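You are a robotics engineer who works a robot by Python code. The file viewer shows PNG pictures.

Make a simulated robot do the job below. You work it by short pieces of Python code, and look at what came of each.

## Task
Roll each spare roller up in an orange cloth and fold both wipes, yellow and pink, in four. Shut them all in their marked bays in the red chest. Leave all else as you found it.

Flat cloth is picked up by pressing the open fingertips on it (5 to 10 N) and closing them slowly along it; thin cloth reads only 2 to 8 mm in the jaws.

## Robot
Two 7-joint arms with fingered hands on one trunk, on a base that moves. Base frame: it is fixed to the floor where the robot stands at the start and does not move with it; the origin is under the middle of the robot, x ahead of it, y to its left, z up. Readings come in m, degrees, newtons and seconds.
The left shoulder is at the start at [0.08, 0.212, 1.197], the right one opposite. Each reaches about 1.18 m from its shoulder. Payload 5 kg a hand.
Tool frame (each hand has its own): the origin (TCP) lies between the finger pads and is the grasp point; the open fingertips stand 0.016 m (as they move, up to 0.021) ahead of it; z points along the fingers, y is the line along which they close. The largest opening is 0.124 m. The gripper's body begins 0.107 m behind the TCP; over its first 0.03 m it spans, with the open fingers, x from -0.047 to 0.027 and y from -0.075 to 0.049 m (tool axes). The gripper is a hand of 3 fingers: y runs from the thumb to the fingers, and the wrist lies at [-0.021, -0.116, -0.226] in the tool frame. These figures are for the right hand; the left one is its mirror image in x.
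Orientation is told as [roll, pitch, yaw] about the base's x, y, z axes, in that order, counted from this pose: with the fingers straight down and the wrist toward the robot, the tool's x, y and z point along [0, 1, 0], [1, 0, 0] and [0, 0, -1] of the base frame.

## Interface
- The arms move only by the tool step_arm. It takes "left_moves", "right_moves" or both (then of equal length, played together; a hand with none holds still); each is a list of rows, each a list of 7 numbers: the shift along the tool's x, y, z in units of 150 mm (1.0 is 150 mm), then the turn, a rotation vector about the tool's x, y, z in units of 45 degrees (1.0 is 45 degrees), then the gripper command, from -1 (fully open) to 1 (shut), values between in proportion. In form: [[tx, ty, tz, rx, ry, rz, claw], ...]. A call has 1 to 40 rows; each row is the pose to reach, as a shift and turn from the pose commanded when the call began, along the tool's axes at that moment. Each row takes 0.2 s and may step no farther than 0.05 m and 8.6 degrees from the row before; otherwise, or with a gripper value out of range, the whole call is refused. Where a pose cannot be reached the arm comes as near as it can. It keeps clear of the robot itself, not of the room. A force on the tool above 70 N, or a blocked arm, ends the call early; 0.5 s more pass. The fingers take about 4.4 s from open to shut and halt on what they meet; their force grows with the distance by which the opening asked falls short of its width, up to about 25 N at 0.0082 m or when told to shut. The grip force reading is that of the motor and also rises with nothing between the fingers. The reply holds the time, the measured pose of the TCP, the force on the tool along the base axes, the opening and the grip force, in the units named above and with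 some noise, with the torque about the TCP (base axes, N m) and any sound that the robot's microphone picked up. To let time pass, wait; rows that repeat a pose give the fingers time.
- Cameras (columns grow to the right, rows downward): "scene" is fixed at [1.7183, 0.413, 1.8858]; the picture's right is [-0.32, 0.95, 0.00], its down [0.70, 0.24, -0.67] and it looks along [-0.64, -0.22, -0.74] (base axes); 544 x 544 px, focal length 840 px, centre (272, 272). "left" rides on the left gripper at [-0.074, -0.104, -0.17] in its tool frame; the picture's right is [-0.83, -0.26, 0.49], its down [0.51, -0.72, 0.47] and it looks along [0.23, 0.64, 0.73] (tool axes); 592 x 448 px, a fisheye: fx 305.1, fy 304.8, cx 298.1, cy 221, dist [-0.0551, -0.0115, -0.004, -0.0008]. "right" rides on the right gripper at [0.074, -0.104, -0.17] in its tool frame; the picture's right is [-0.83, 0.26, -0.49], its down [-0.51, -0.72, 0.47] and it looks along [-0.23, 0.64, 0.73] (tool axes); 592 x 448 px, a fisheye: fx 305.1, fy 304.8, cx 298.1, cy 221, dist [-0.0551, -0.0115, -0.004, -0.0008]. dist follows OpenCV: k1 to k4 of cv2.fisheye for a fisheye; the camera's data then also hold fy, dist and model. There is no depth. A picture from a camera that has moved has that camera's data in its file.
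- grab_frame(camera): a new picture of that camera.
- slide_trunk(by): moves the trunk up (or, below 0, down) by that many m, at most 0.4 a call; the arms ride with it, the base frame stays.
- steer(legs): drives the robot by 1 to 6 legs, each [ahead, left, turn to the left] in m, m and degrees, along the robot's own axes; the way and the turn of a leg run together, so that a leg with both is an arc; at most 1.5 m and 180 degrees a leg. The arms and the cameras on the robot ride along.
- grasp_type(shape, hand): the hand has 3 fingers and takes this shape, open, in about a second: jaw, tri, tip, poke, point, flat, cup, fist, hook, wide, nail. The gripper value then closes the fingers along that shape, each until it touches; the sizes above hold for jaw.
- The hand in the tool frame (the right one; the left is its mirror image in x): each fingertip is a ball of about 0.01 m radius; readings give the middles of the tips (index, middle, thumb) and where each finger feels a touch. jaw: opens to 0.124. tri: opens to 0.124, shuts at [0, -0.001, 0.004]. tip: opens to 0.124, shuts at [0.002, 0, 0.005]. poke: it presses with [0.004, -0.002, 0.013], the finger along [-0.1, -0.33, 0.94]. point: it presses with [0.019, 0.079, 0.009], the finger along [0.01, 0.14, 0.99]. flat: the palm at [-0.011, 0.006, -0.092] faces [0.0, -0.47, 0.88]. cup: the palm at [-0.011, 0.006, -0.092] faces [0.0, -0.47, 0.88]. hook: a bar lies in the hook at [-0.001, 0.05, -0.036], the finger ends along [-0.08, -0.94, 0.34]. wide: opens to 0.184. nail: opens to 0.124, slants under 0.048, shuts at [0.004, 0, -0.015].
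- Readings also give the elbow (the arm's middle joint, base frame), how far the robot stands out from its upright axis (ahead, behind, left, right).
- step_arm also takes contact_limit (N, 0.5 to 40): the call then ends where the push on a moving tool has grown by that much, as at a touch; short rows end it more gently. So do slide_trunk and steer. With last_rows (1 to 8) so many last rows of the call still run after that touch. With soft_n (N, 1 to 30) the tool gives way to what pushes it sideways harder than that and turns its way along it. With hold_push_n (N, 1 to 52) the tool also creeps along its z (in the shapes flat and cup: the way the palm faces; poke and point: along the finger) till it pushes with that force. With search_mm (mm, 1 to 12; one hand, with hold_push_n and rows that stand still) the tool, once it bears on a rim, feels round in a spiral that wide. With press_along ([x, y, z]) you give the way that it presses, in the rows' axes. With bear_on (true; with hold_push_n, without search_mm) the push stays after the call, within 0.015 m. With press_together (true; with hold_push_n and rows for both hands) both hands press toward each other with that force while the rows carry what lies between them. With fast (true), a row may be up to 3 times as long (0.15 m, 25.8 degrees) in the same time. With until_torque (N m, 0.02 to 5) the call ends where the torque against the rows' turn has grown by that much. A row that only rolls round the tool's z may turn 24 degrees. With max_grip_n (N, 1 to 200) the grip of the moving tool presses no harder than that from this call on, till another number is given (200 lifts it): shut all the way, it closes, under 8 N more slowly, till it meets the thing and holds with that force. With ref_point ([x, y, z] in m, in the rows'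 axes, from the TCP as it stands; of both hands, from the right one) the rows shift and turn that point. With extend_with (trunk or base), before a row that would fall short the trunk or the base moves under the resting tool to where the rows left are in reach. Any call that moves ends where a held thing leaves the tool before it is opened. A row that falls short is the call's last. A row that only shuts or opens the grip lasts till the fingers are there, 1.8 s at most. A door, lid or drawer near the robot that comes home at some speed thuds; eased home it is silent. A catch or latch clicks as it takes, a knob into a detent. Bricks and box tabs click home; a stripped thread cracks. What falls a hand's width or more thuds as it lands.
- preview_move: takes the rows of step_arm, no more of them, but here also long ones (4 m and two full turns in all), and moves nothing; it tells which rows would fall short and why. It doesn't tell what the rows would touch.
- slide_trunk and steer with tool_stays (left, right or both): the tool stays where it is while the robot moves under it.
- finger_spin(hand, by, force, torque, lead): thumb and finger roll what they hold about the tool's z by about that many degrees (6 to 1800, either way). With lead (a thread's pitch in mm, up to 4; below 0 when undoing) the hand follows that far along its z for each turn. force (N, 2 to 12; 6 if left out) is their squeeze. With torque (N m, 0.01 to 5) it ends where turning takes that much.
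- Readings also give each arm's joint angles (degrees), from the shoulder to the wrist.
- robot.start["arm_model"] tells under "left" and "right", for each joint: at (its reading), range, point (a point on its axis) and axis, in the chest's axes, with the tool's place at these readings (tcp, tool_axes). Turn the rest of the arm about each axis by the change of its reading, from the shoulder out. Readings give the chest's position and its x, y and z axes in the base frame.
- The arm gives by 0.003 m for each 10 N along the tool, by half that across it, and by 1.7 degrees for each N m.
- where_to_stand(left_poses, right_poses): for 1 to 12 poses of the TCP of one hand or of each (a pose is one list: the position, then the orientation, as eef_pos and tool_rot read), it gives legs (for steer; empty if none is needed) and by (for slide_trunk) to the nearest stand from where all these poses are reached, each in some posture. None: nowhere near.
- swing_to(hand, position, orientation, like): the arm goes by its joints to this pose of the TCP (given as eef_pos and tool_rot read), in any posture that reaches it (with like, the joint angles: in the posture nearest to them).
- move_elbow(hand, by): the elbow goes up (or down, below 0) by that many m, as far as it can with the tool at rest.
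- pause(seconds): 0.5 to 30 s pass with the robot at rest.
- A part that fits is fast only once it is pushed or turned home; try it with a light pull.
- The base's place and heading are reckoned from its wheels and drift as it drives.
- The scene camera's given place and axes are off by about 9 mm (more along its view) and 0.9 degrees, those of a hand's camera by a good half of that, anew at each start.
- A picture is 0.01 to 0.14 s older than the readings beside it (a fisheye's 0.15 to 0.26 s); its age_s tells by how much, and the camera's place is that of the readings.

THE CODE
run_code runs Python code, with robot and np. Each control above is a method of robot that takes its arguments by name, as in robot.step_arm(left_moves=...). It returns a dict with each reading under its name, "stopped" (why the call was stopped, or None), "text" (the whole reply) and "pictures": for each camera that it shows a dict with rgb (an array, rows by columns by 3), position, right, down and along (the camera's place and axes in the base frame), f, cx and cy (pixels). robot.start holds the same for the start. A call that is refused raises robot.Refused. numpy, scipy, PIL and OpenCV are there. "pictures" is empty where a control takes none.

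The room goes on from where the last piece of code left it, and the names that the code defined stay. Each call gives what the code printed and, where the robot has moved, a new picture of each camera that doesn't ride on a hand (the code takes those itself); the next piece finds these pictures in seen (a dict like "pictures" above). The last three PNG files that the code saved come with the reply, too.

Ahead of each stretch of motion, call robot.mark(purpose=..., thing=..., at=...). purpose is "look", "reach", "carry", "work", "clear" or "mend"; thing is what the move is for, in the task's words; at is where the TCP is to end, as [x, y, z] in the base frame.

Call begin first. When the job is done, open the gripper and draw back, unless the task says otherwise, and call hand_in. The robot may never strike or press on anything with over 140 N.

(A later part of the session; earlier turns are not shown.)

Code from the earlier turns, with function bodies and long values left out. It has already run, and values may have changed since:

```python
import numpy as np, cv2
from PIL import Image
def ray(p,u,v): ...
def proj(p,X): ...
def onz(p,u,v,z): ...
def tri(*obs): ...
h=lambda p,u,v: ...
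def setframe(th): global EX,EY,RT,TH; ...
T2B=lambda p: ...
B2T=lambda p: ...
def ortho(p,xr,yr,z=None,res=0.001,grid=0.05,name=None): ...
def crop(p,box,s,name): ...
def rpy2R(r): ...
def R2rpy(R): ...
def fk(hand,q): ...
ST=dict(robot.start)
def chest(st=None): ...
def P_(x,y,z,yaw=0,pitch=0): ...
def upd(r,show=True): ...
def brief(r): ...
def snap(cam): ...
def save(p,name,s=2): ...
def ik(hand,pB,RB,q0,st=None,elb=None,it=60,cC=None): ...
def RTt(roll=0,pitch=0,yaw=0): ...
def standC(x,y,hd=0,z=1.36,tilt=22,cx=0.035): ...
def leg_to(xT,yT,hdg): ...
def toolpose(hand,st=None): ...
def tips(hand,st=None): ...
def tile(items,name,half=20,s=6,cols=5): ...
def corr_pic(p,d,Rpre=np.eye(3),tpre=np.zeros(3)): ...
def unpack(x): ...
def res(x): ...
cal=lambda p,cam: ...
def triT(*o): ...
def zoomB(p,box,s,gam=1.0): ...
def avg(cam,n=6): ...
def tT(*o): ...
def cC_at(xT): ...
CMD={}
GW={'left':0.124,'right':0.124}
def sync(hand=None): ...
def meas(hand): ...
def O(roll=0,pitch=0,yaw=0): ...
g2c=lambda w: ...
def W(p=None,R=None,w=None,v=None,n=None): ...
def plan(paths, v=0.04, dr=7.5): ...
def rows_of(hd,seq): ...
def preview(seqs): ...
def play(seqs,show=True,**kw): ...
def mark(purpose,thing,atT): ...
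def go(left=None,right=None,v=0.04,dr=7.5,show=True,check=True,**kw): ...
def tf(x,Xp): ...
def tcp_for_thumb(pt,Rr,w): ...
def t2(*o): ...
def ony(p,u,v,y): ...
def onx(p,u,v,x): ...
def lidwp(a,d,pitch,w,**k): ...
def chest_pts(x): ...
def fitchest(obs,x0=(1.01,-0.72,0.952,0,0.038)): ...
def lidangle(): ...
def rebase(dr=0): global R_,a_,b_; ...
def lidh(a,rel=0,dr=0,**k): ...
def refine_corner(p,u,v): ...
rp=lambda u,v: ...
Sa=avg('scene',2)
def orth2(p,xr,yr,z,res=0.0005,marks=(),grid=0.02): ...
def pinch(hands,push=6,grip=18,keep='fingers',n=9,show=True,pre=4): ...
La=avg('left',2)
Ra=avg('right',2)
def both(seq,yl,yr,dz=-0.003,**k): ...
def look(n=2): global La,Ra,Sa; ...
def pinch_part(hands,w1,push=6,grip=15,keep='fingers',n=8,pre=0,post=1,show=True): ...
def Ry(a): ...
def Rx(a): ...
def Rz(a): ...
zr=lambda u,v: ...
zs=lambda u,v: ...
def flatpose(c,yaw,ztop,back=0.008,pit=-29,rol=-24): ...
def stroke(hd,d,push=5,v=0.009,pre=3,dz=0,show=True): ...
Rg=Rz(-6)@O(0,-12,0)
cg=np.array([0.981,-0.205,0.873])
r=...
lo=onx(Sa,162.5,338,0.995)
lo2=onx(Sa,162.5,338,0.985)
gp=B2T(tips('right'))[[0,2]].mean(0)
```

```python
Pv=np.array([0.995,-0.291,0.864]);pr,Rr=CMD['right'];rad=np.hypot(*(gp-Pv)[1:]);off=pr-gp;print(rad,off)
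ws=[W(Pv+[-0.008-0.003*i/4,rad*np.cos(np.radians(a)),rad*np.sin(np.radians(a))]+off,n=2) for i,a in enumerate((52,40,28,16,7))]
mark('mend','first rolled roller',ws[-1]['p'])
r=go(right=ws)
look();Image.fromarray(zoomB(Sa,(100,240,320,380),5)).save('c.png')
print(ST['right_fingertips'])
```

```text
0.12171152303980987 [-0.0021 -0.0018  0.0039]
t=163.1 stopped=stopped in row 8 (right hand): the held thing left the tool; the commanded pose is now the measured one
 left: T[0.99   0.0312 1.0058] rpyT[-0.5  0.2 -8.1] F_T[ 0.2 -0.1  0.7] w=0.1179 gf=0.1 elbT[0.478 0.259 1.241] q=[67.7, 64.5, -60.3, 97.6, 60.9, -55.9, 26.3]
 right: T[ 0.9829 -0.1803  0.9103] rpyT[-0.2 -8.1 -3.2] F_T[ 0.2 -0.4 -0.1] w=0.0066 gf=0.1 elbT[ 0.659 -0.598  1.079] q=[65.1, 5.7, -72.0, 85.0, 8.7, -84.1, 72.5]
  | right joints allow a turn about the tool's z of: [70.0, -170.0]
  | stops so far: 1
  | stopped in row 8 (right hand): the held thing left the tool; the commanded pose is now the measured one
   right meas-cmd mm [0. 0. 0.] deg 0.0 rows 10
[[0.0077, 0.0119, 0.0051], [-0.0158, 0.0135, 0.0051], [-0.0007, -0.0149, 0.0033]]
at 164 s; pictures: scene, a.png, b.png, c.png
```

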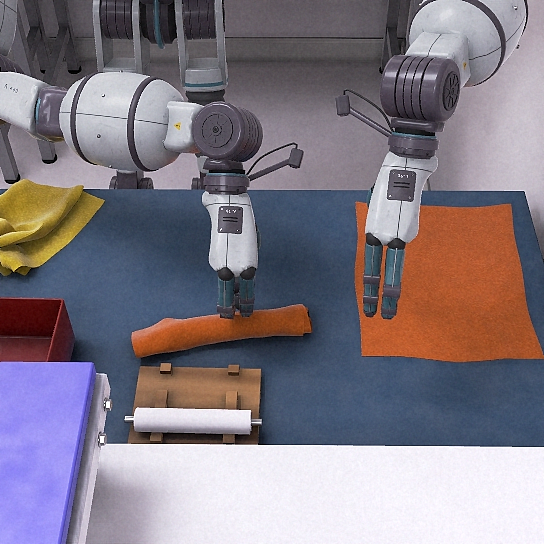

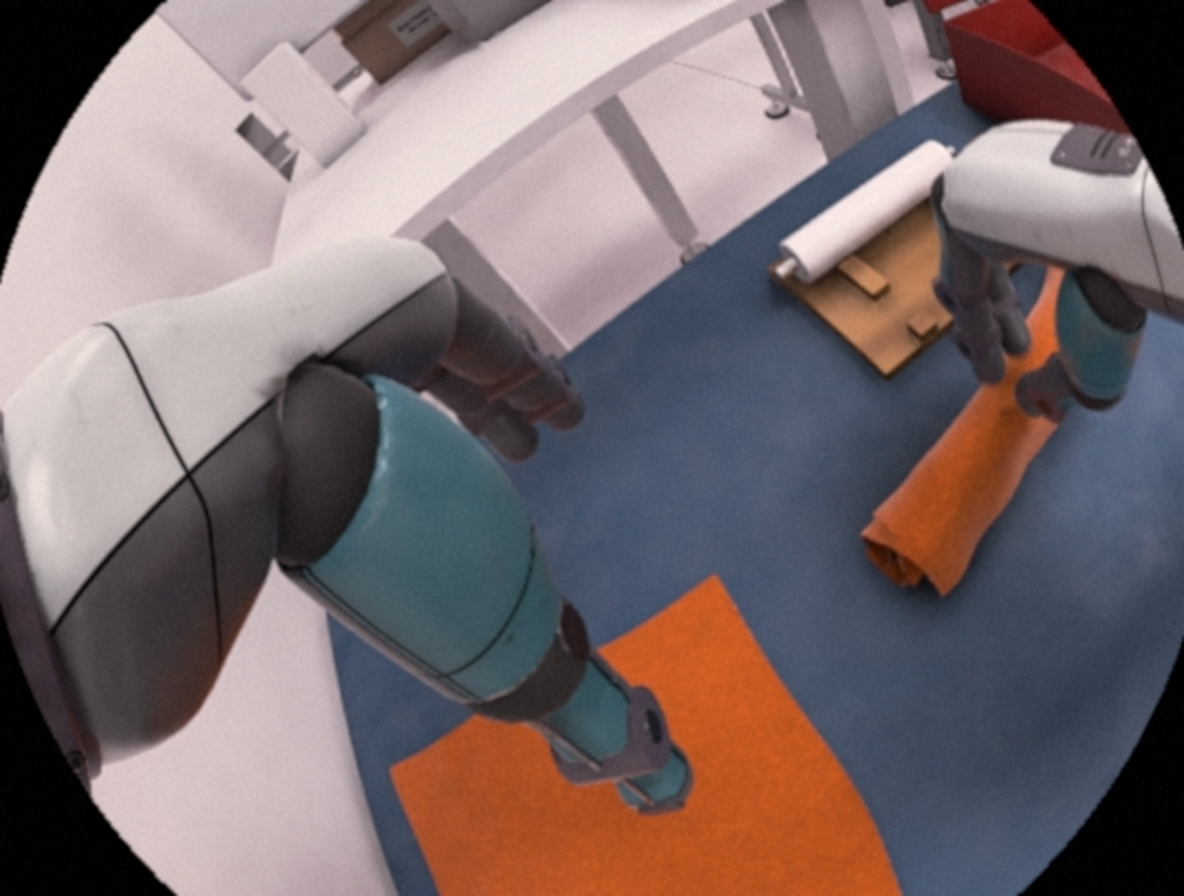

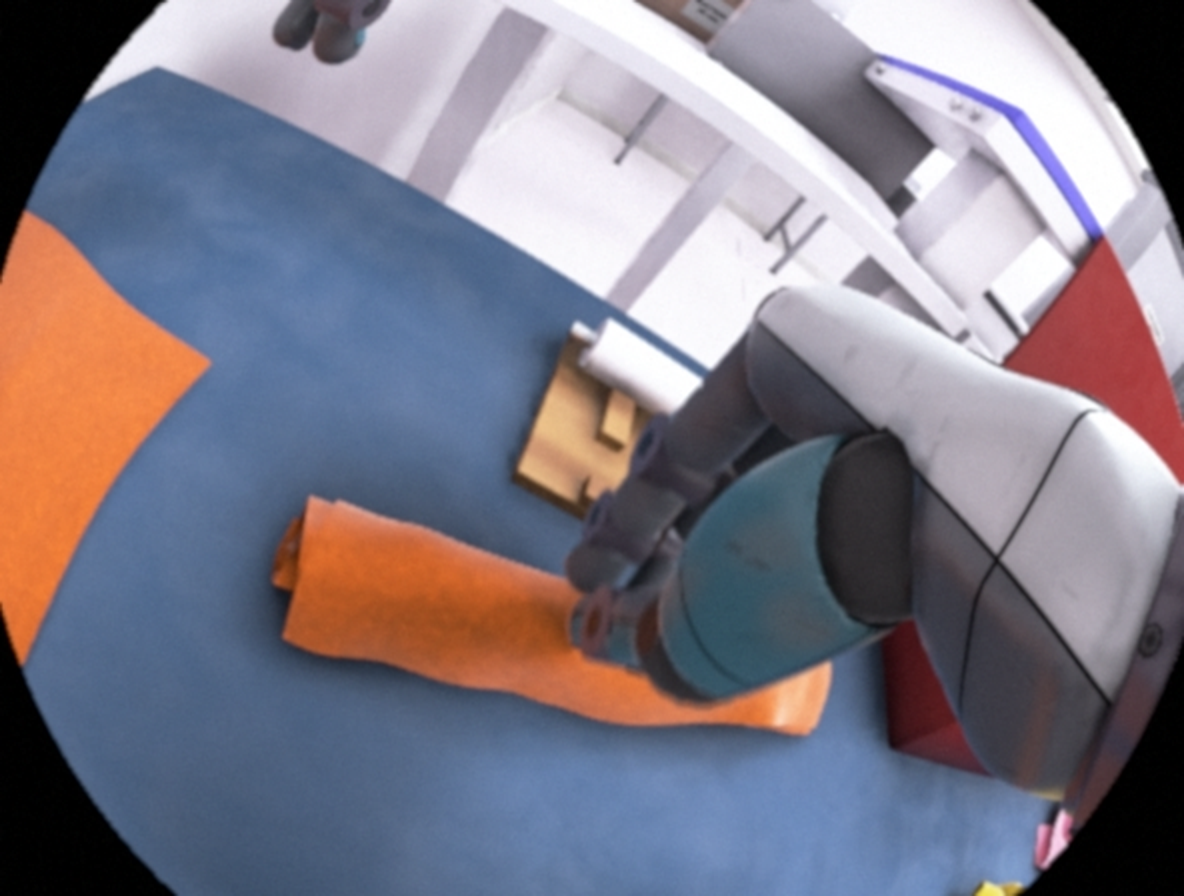

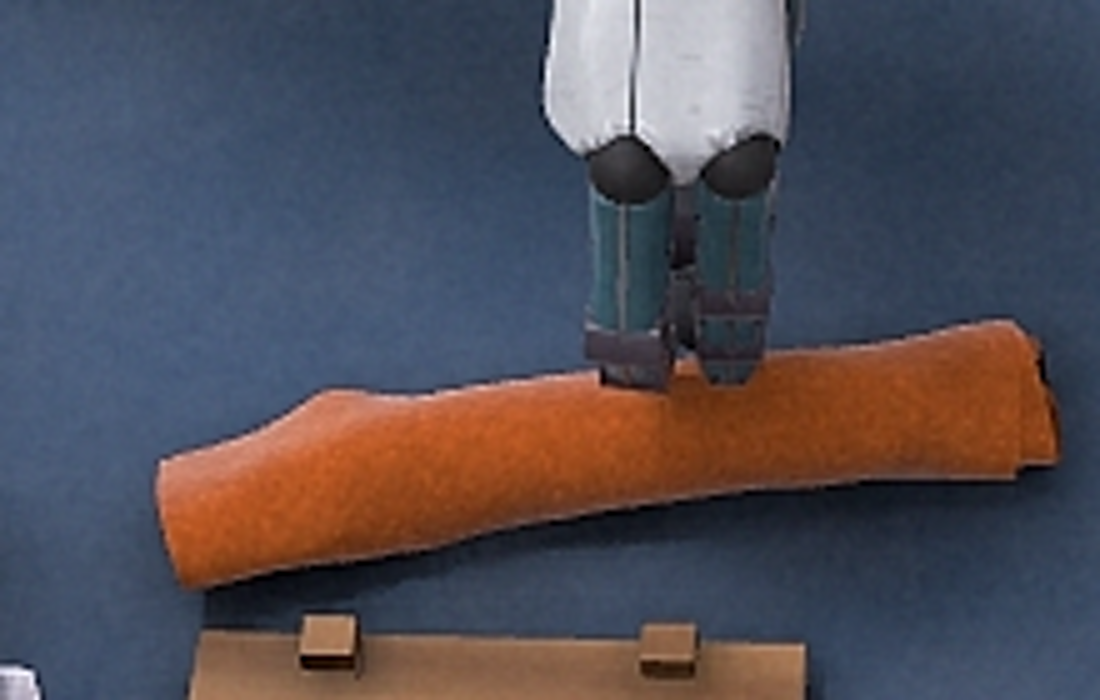

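```python
Image.fromarray(np.vstack([orth2(La,(0.92,1.06),(-0.37,-0.04),0.873,res=0.0004),orth2(Ra,(0.92,1.06),(-0.37,-0.04),0.868,res=0.0004),orth2(Sa,(0.92,1.06),(-0.37,-0.04),0.873,res=0.0004)])).save('c.png')
Image.fromarray(zoomB(La,(420,230,520,310),10,.5)).save('a.png')
```

```text
at 164 s; pictures: c.png, a.png
```

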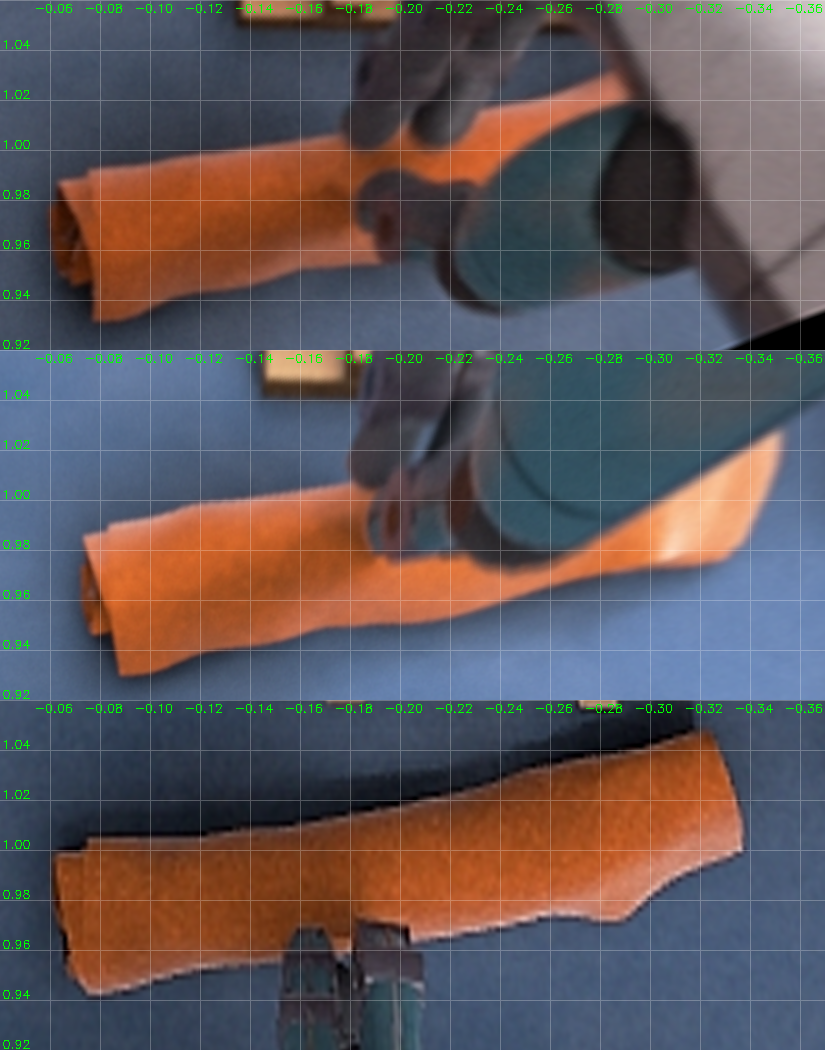

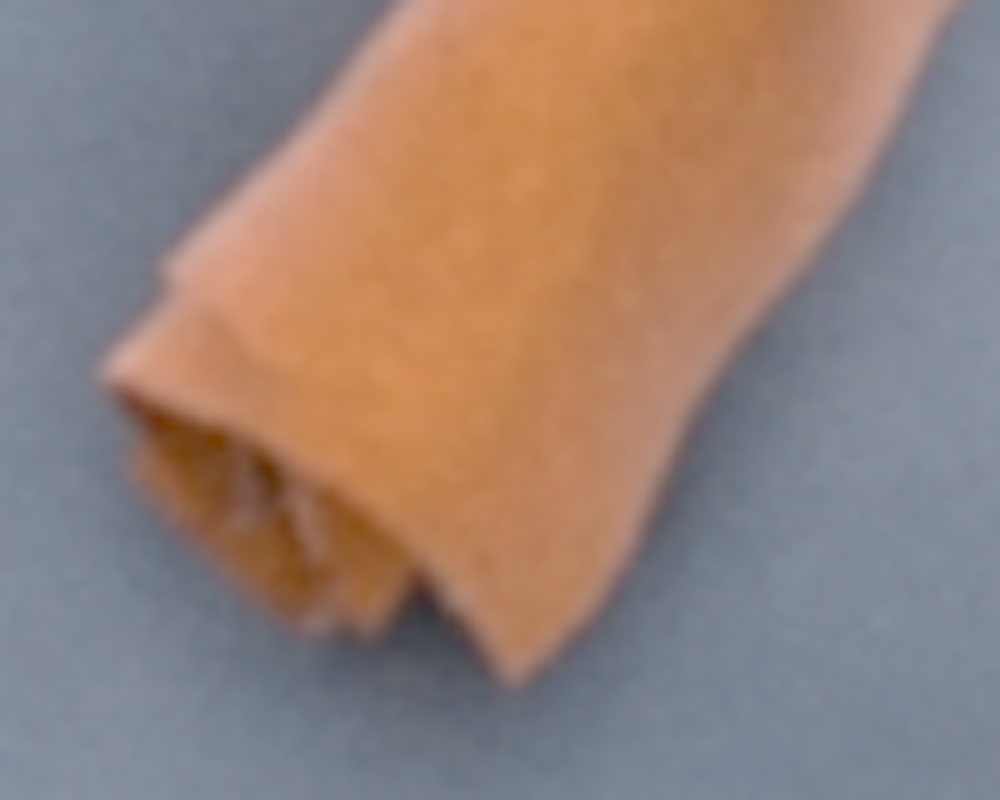

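```python
sync('right');GW['right']=0.01
Rg=Rz(9)@O(0,-3,0);cg=np.array([0.984,-0.201,0.8665])
mark('mend','first rolled roller',cg)
r=go(right=[W((0.983,-0.19,0.916),Rz(3)@O(0,-5,0),0.04,n=6),W(cg+[0,0,0.042],Rg,0.066,n=5),W(cg,n=3),W(w=0.028,n=1),W(w=0.0,n=1),W(n=2)],max_grip_n=25)
print(ST['right_fingertips'],B2T(ST['right_wrist_torque']))
r=go(right=[W(cg+[0,0,0.016],n=3),W(n=2)])
print(ST['right_fingertips'],B2T(ST['right_wrist_torque']))
look();Image.fromarray(zoomB(Sa,(100,240,320,380),5)).save('c.png')
```

```text
t=169.6 stopped=None
 left: T[0.9898 0.0309 1.0061] rpyT[-0.5  0.2 -8.2] F_T[ 0.2 -0.4  0.3] w=0.1179 gf=0.1 elbT[0.478 0.259 1.241] q=[67.8, 64.5, -60.3, 97.6, 60.9, -55.9, 26.4]
 right: T[ 0.9839 -0.201   0.8666] rpyT[-0.1 -2.9  9. ] F_T[0.6 0.2 1. ] w=0.0306 gf=25.0 elbT[ 0.653 -0.633  1.074] q=[64.3, 9.9, -71.9, 83.6, 17.6, -73.0, 60.6]
  | left_mean force: [0.19, -0.12, 0.35]
  | right_mean force: [0.67, 0.21, 0.79]
  | right_touch: [[0.0089, 0.0161, 0.0042], -, -]
  | right joints allow a turn about the tool's z of: [100.0, -140.0]
  | stops so far: 1
   right meas-cmd mm [-0.1  0.   0.1] deg 0.1 rows 18
[[0.0081, 0.025, 0.0048], [-0.0144, 0.026, 0.0048], [-0.0003, -0.0281, 0.0045]] [0.0365 0.0517 0.01  ]
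t=171.2 stopped=None
 left: T[0.9902 0.031  1.0063] rpyT[-0.5  0.2 -8.2] F_T[ 0.1 -0.1  0.5] w=0.1179 gf=0.1 elbT[0.478 0.259 1.241] q=[67.8, 64.5, -60.3, 97.7, 60.9, -56.0, 26.4]
 right: T[ 0.9844 -0.2012  0.8829] rpyT[-0.1 -3.   9. ] F_T[ 0.2  0.1 -3.3] w=0.0294 gf=25.1 elbT[ 0.657 -0.634  1.079] q=[64.9, 10.1, -71.2, 84.7, 18.3, -74.5, 60.0]
  | left_mean force: [0.15, -0.28, 0.32]
  | right_mean force: [0.12, 0.02, -3.31]
  | right_touch: [[0.008, 0.0168, 0.0049], -, -]
  | right joints allow a turn about the tool's z of: [80.0, -140.0]
  | stops so far: 1
   right meas-cmd mm [ 0.4 -0.2  0.4] deg 0.1 rows 5
[[0.0081, 0.025, 0.0048], [-0.0165, 0.0255, 0.0041], [-0.001, -0.0285, 0.0033]] [-0.0038  0.022   0.    ]
at 172 s; pictures: scene, a.png, b.png, c.png
```

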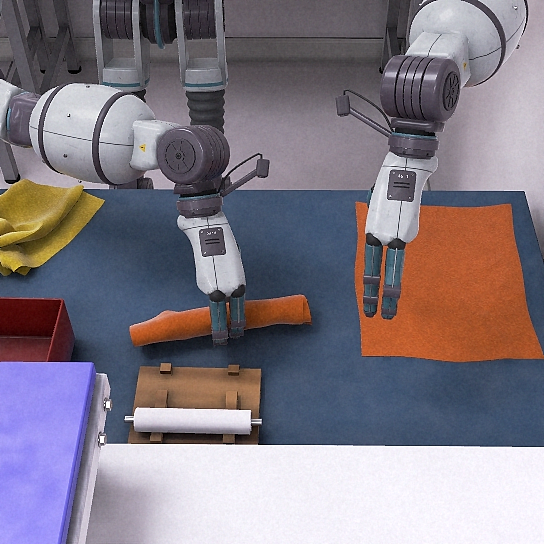

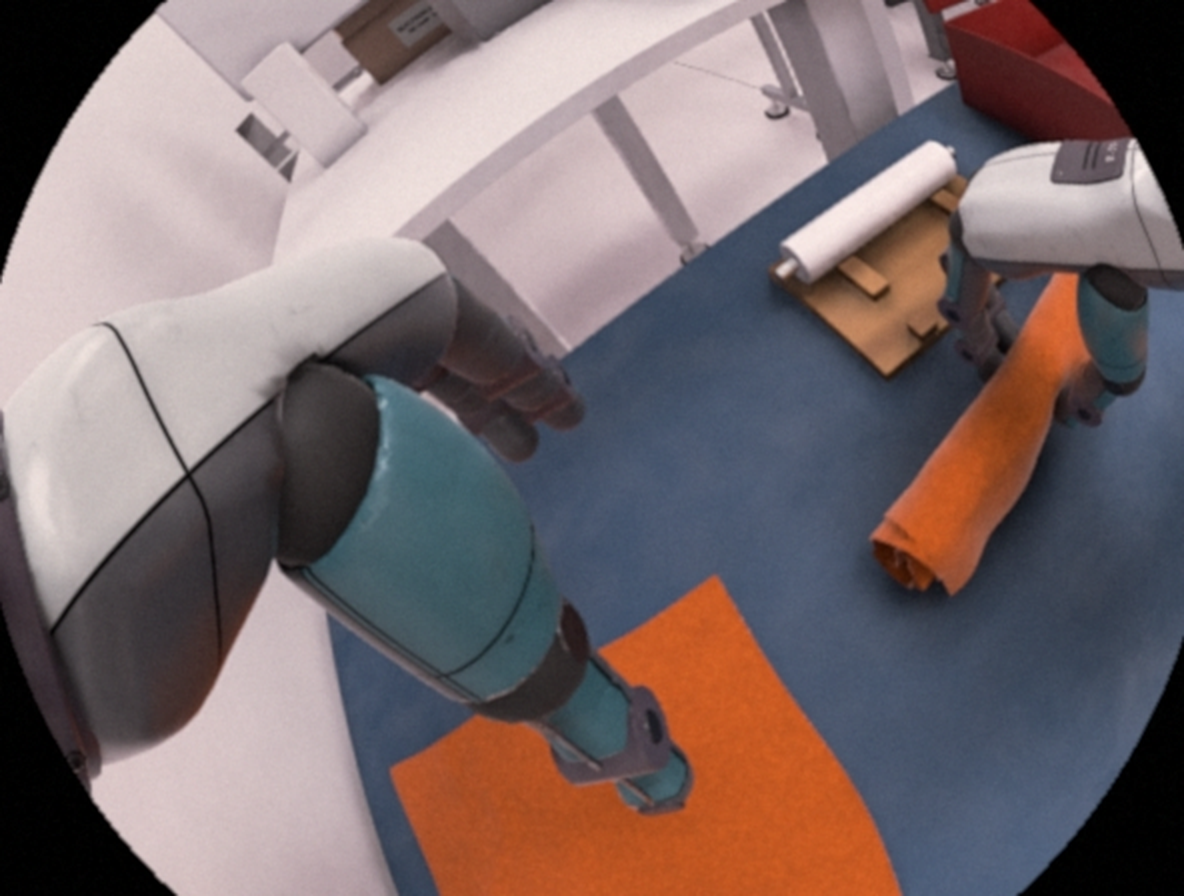

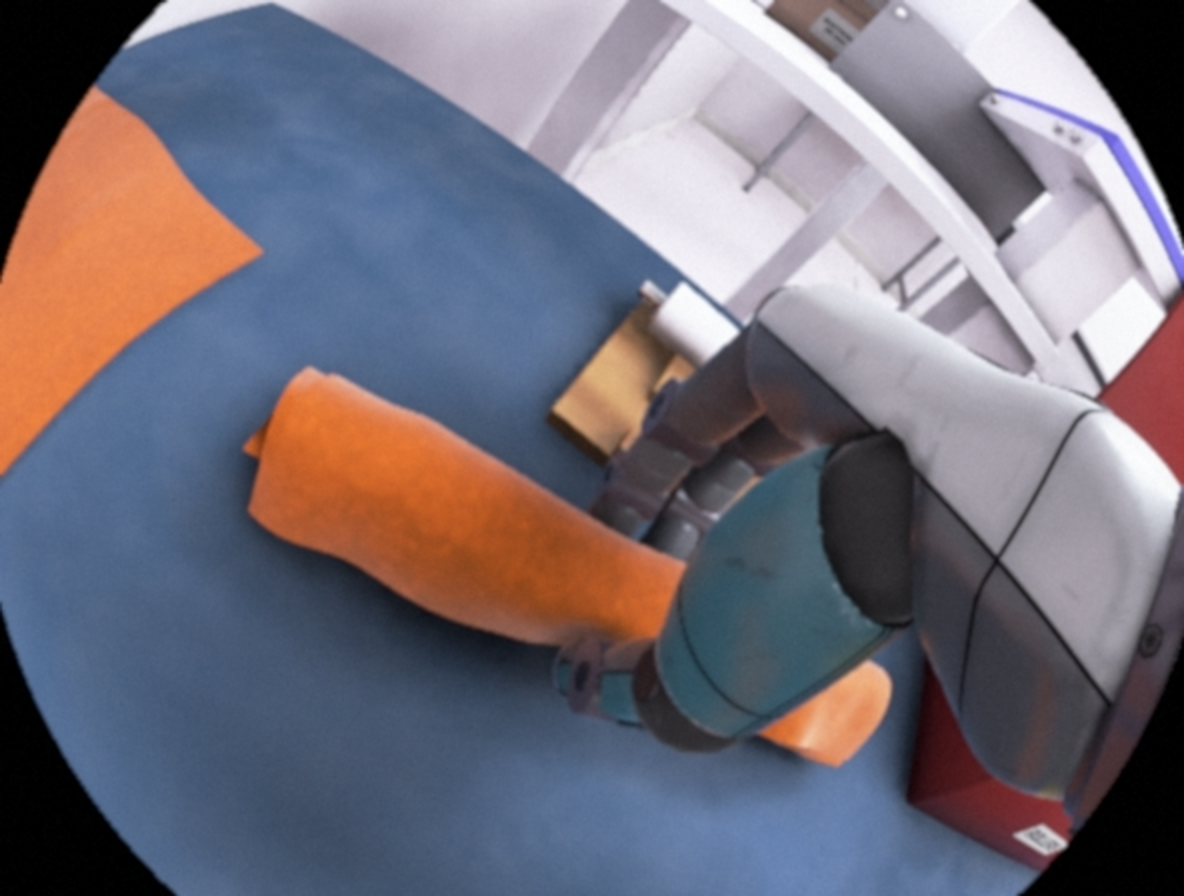

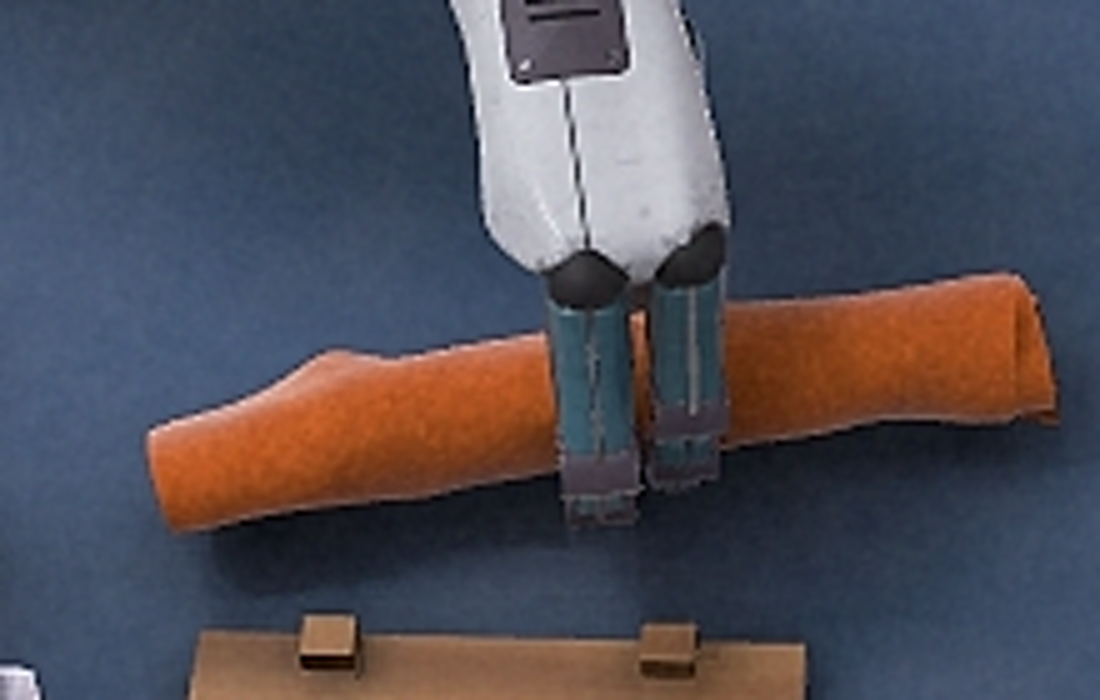

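```python
import inspect
look()
```

```text
at 175 s; pictures: a.png, b.png
```

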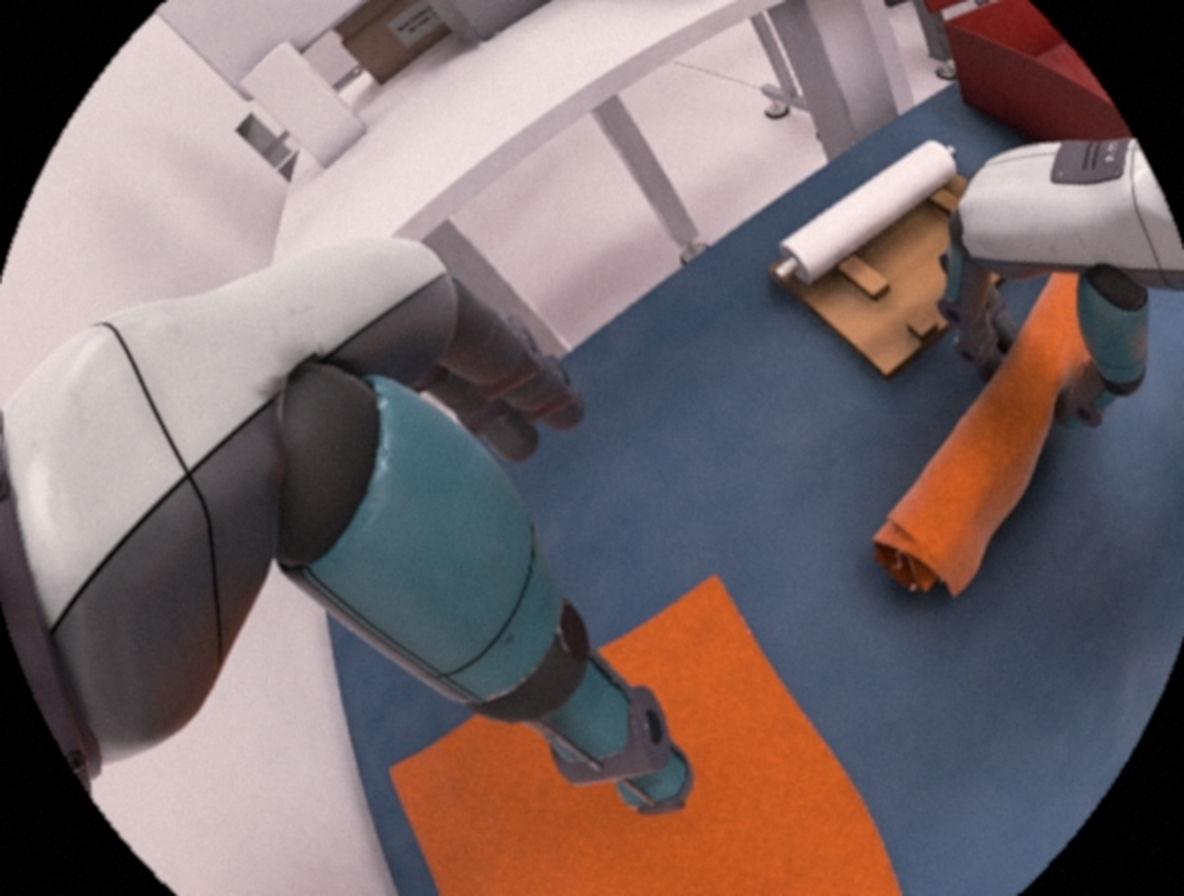

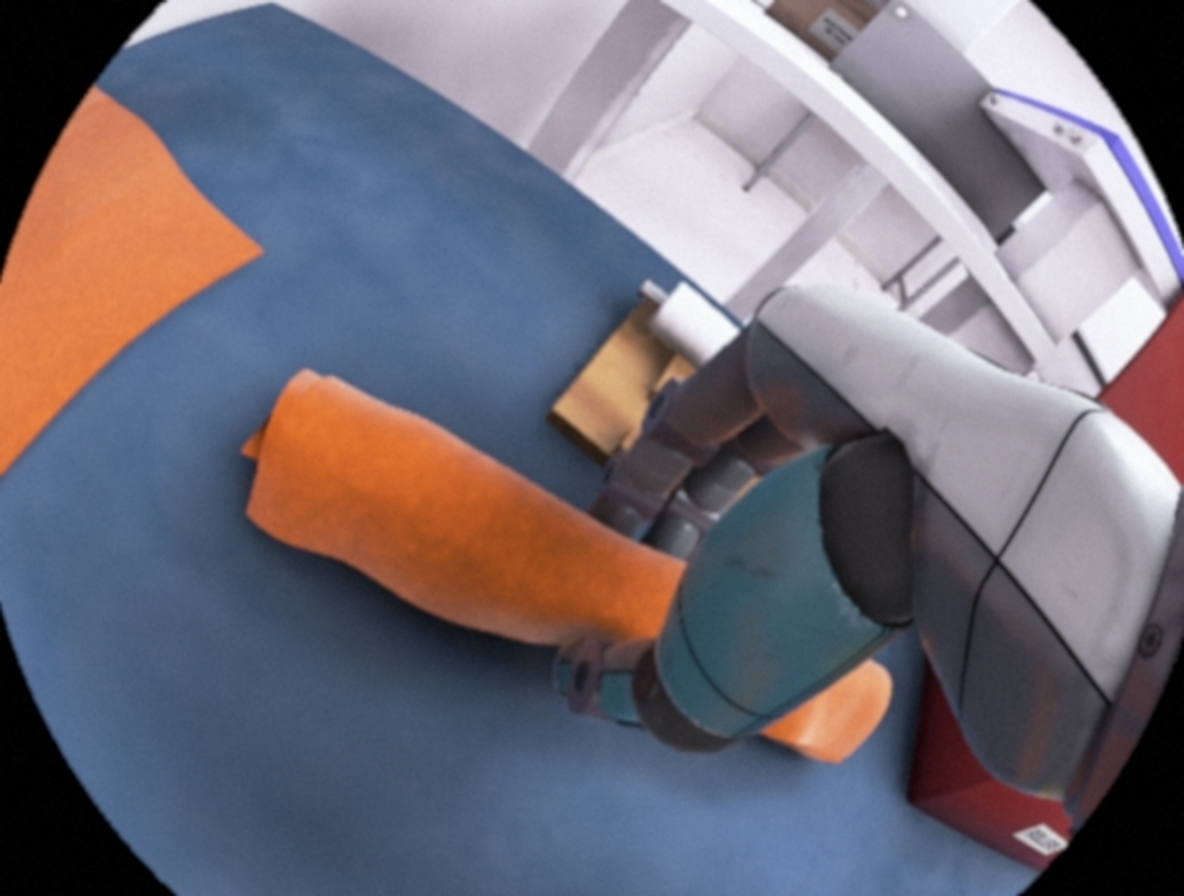

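```python
print(CMD['right'],GW, ST['right_elbow'],B2T(ST['left_elbow']))
R1=Rz(-1.2)@O(0,-12,0)
ws=[W((0.984,-0.205,0.96),Rz(8)@O(0,-3,0),v=0.025),W((1.0,-0.30,1.02),Rz(5)@O(0,-6,0)),W((1.125,-0.58,1.02),R1),W((1.135,-0.612,0.985),R1),W((1.13,-0.612,0.875),R1)]
s=plan({'right':ws});print(len(s['right']),preview(s))
save(Sa,'c.png')
```

```text
(array([ 0.984 , -0.201 ,  0.8825]), array([[-0.1564,  0.9863,  0.0517],
       [ 0.9877,  0.1562,  0.0082],
       [ 0.    ,  0.0523, -0.9986]])) {'left': 0.124, 'right': np.float64(0.0)} [0.812, -0.4171, 1.0789] [0.4783 0.2586 1.2411]
18 every row is in reach
right fingertips at the last pose, as now bent (base frame): [[1.281, -0.244, 0.875], [1.289, -0.267, 0.876], [1.234, -0.266, 0.865]]
at 178 s; pictures: scene, c.png
```

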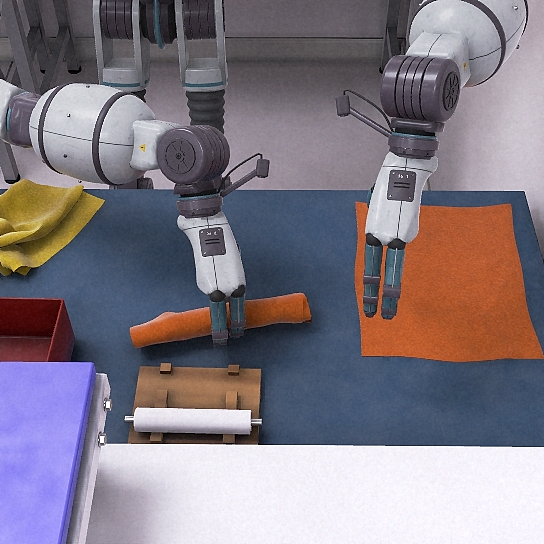

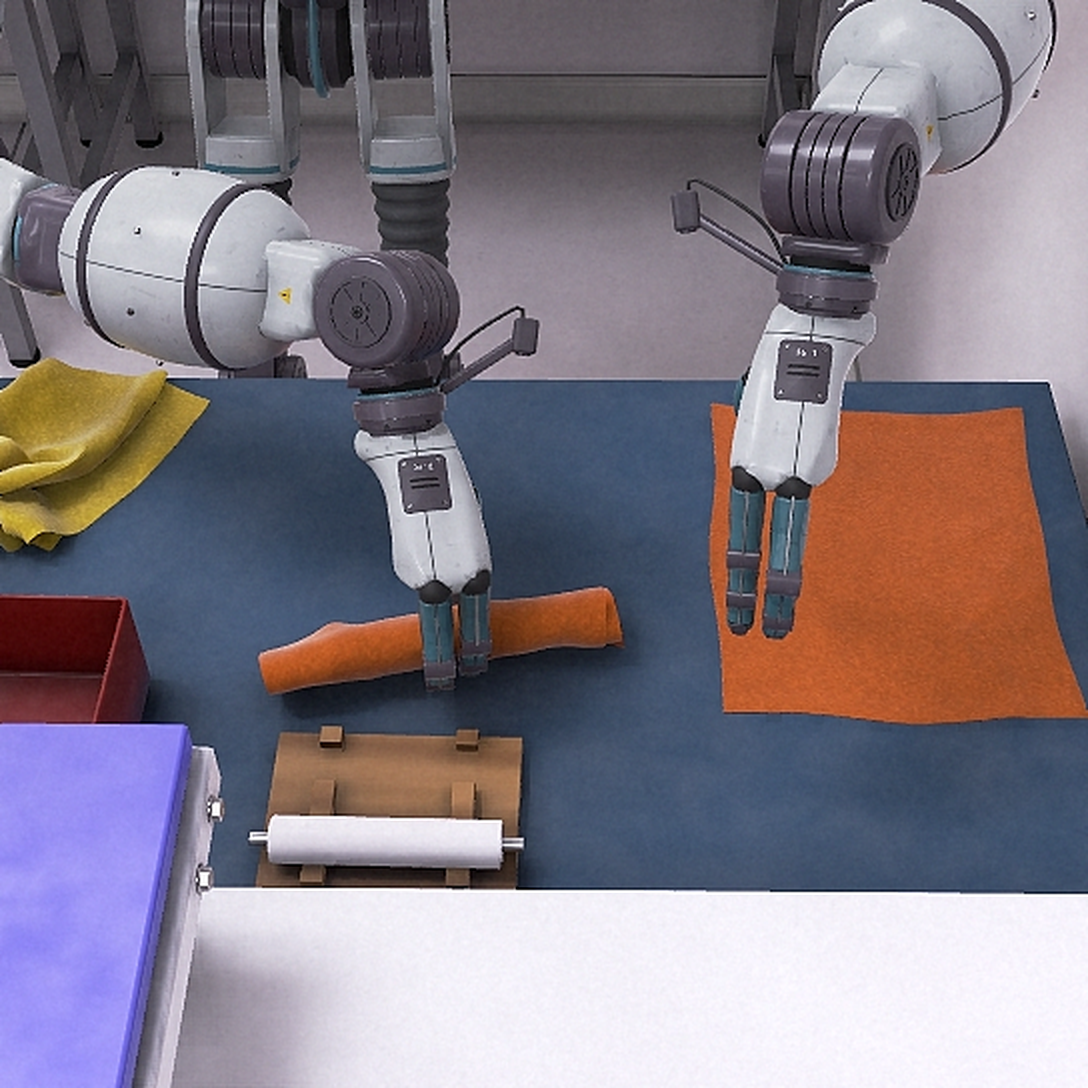

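```python
mark('carry','first roller in its orange cloth',(1.13,-0.612,0.873))
r=go(right=[W((0.984,-0.205,0.95),Rz(8)@O(0,-3,0),v=0.022),W((1.0,-0.30,1.015),Rz(5)@O(0,-6,0),v=0.033),W((1.115,-0.56,1.015),R1,v=0.038),W((1.135,-0.612,0.99),R1,v=0.02)],max_grip_n=25)
print(ST['right_wrist_torque'])
look()
```

```text
t=182.8 stopped=None
 left: T[0.9904 0.0308 1.006 ] rpyT[-0.5  0.2 -8.2] F_T[ 0.2 -0.5  0.3] w=0.1179 gf=0.1 elbT[0.478 0.259 1.241] q=[67.7, 64.5, -60.4, 97.6, 60.9, -55.9, 26.3]
 right: T[ 1.1357 -0.612   0.9902] rpyT[  0.2 -11.9  -1.1] F_T[ 0.1 -0.3 -3.5] w=0.0291 gf=25.2 elbT[ 0.601 -0.865  1.158] q=[68.1, 39.7, -57.9, 84.9, 31.3, -57.9, 45.4]
  | right_touch: [[0.0076, 0.0161, 0.0042], -, -]
  | right joints allow a turn about the tool's z of: [150.0, -130.0]
  | stops so far: 1
   right meas-cmd mm [0.7 0.  0.2] deg 0.3 rows 18
[0.09, -0.01, 0.05]
at 184 s; pictures: scene, a.png, b.png
```

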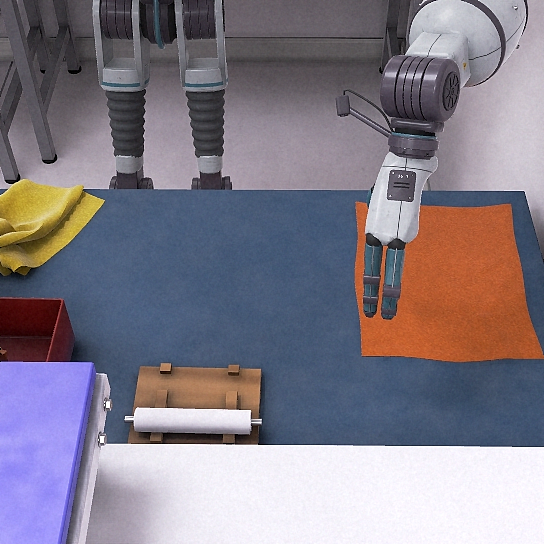

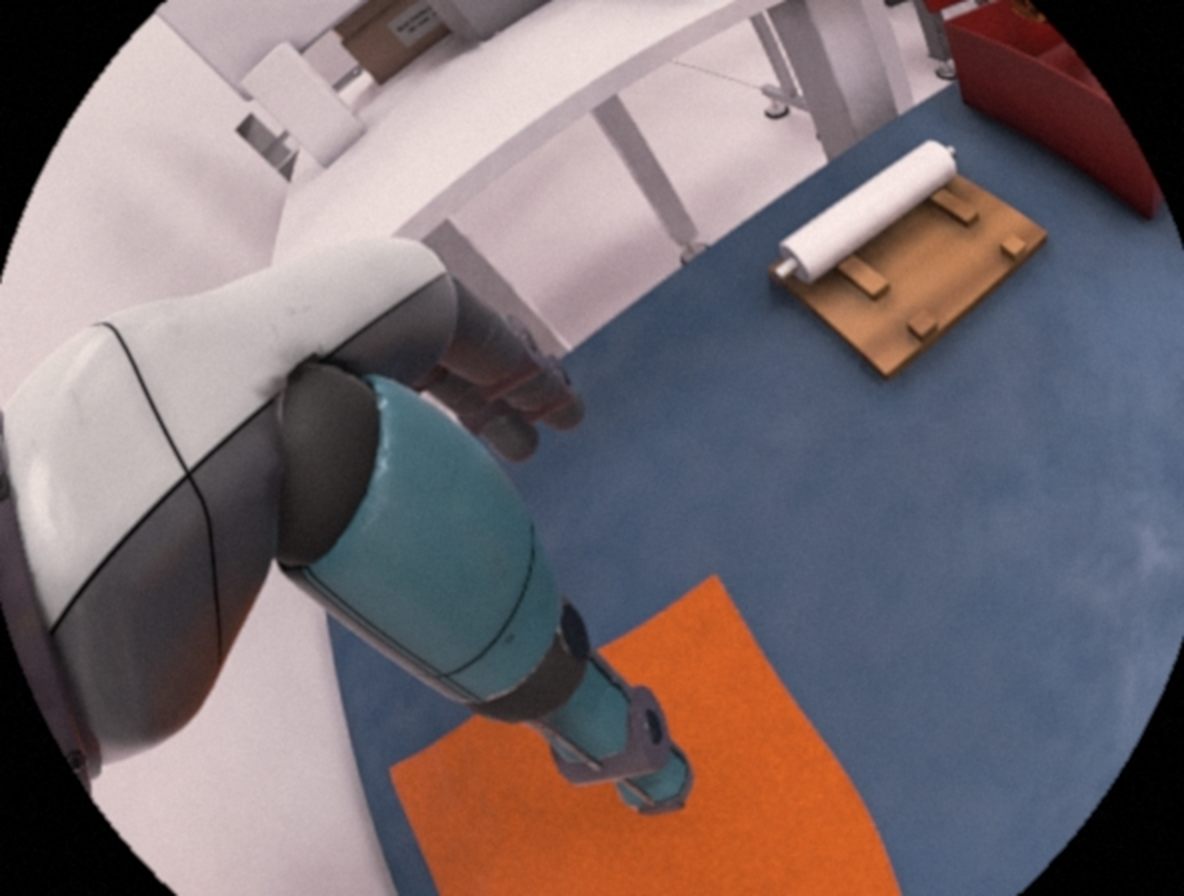

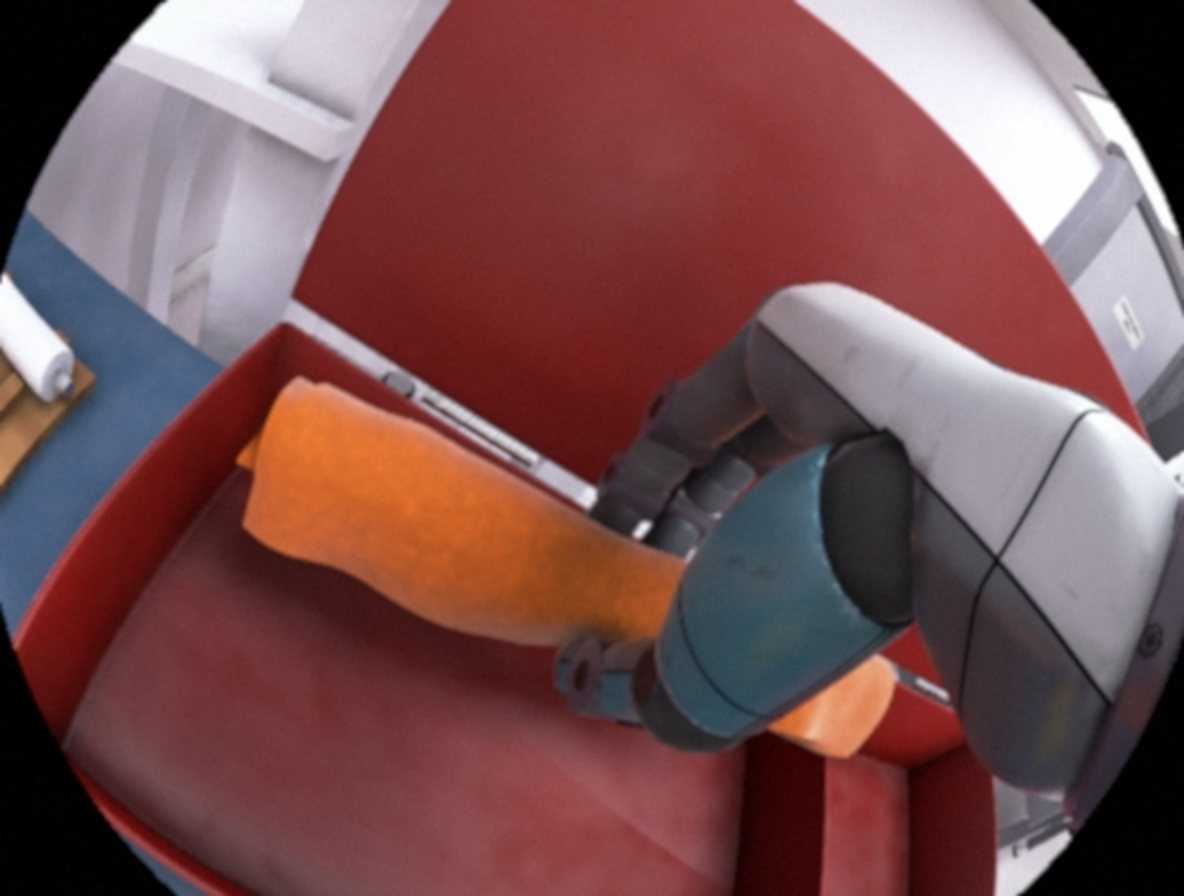

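```python
def o2(p,u,v,z): return np.round(B2T(onz(p,u/2-.25,v/2-.25,z)),3)
print('left wall top',o2(Ra,285,325,0.943),o2(Ra,150,450,0.943),o2(Ra,20,635,0.943))
print('divider top',o2(Ra,825,765,0.943),o2(Ra,825,890,0.943),'floor',o2(Ra,745,745,0.856),o2(Ra,738,890,0.856))
print('floor left',o2(Ra,70,745,0.856),o2(Ra,230,480,0.856))
print('back wall top',o2(Ra,590,505,0.943),o2(Ra,950,705,0.943))
print('roll ends',o2(Ra,270,450,0.995),o2(Ra,870,710,0.99))
print('front wall top', o2(Ra,130,835,0.943),o2(Ra,230,890,0.943))
```

```text
left wall top [ 1.217 -0.443  0.943] [ 1.116 -0.438  0.943] [ 1.018 -0.436  0.943]
divider top [ 1.125 -0.781  0.943] [ 1.05  -0.783  0.943] floor [ 1.175 -0.804  0.856] [ 1.066 -0.806  0.856]
floor left [ 0.997 -0.443  0.856] [ 1.181 -0.446  0.856]
back wall top [ 1.218 -0.617  0.943] [ 1.208 -0.952  0.943]
roll ends [ 1.111 -0.494  0.995] [ 1.133 -0.758  0.99 ]
front wall top [ 0.986 -0.5    0.943] [ 0.99  -0.535  0.943]
at 184 s; pictures: none, as the robot has not moved
```

```python
r=go(right=[W((1.143,-0.604,0.93),R1,v=0.025),W((1.143,-0.604,0.897),R1,v=0.02)],show=False,max_grip_n=25)
r=go(right=[W((1.128,-0.604,0.870),R1,v=0.005)],contact_limit=3.0,max_grip_n=25)
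look()
```

```text
t=189.9 stopped=stopped in row 7 (right hand): the force on the tool changed by as much as was asked; the commanded pose now lies on the row's line, as far along as the tool got
 left: T[0.9902 0.0309 1.0057] rpyT[-0.5  0.2 -8.2] F_T[ 0.1 -0.4  0.4] w=0.1179 gf=0.0 elbT[0.478 0.259 1.241] q=[67.7, 64.5, -60.3, 97.6, 60.9, -55.9, 26.3]
 right: T[ 1.1315 -0.6037  0.8768] rpyT[  0.2 -11.8  -1.1] F_T[-2.1  0.  -3.2] w=0.0288 gf=25.0 elbT[ 0.589 -0.842  1.112] q=[61.9, 36.4, -59.3, 78.6, 24.4, -49.8, 48.4]
  | right_touch: [[0.0083, 0.0161, 0.0039], -, [0.005, -0.0318, 0.0159]]
  | right joints allow a turn about the tool's z of: [130.0, -110.0]
  | stops so far: 1
  | stopped in row 7 (right hand): the force on the tool changed by as much as was asked; the commanded pose now lies on the row's line, as far along as the tool got
   right meas-cmd mm [0. 0. 0.] deg 0.0 rows 7
at 191 s; pictures: scene, a.png, b.png
```

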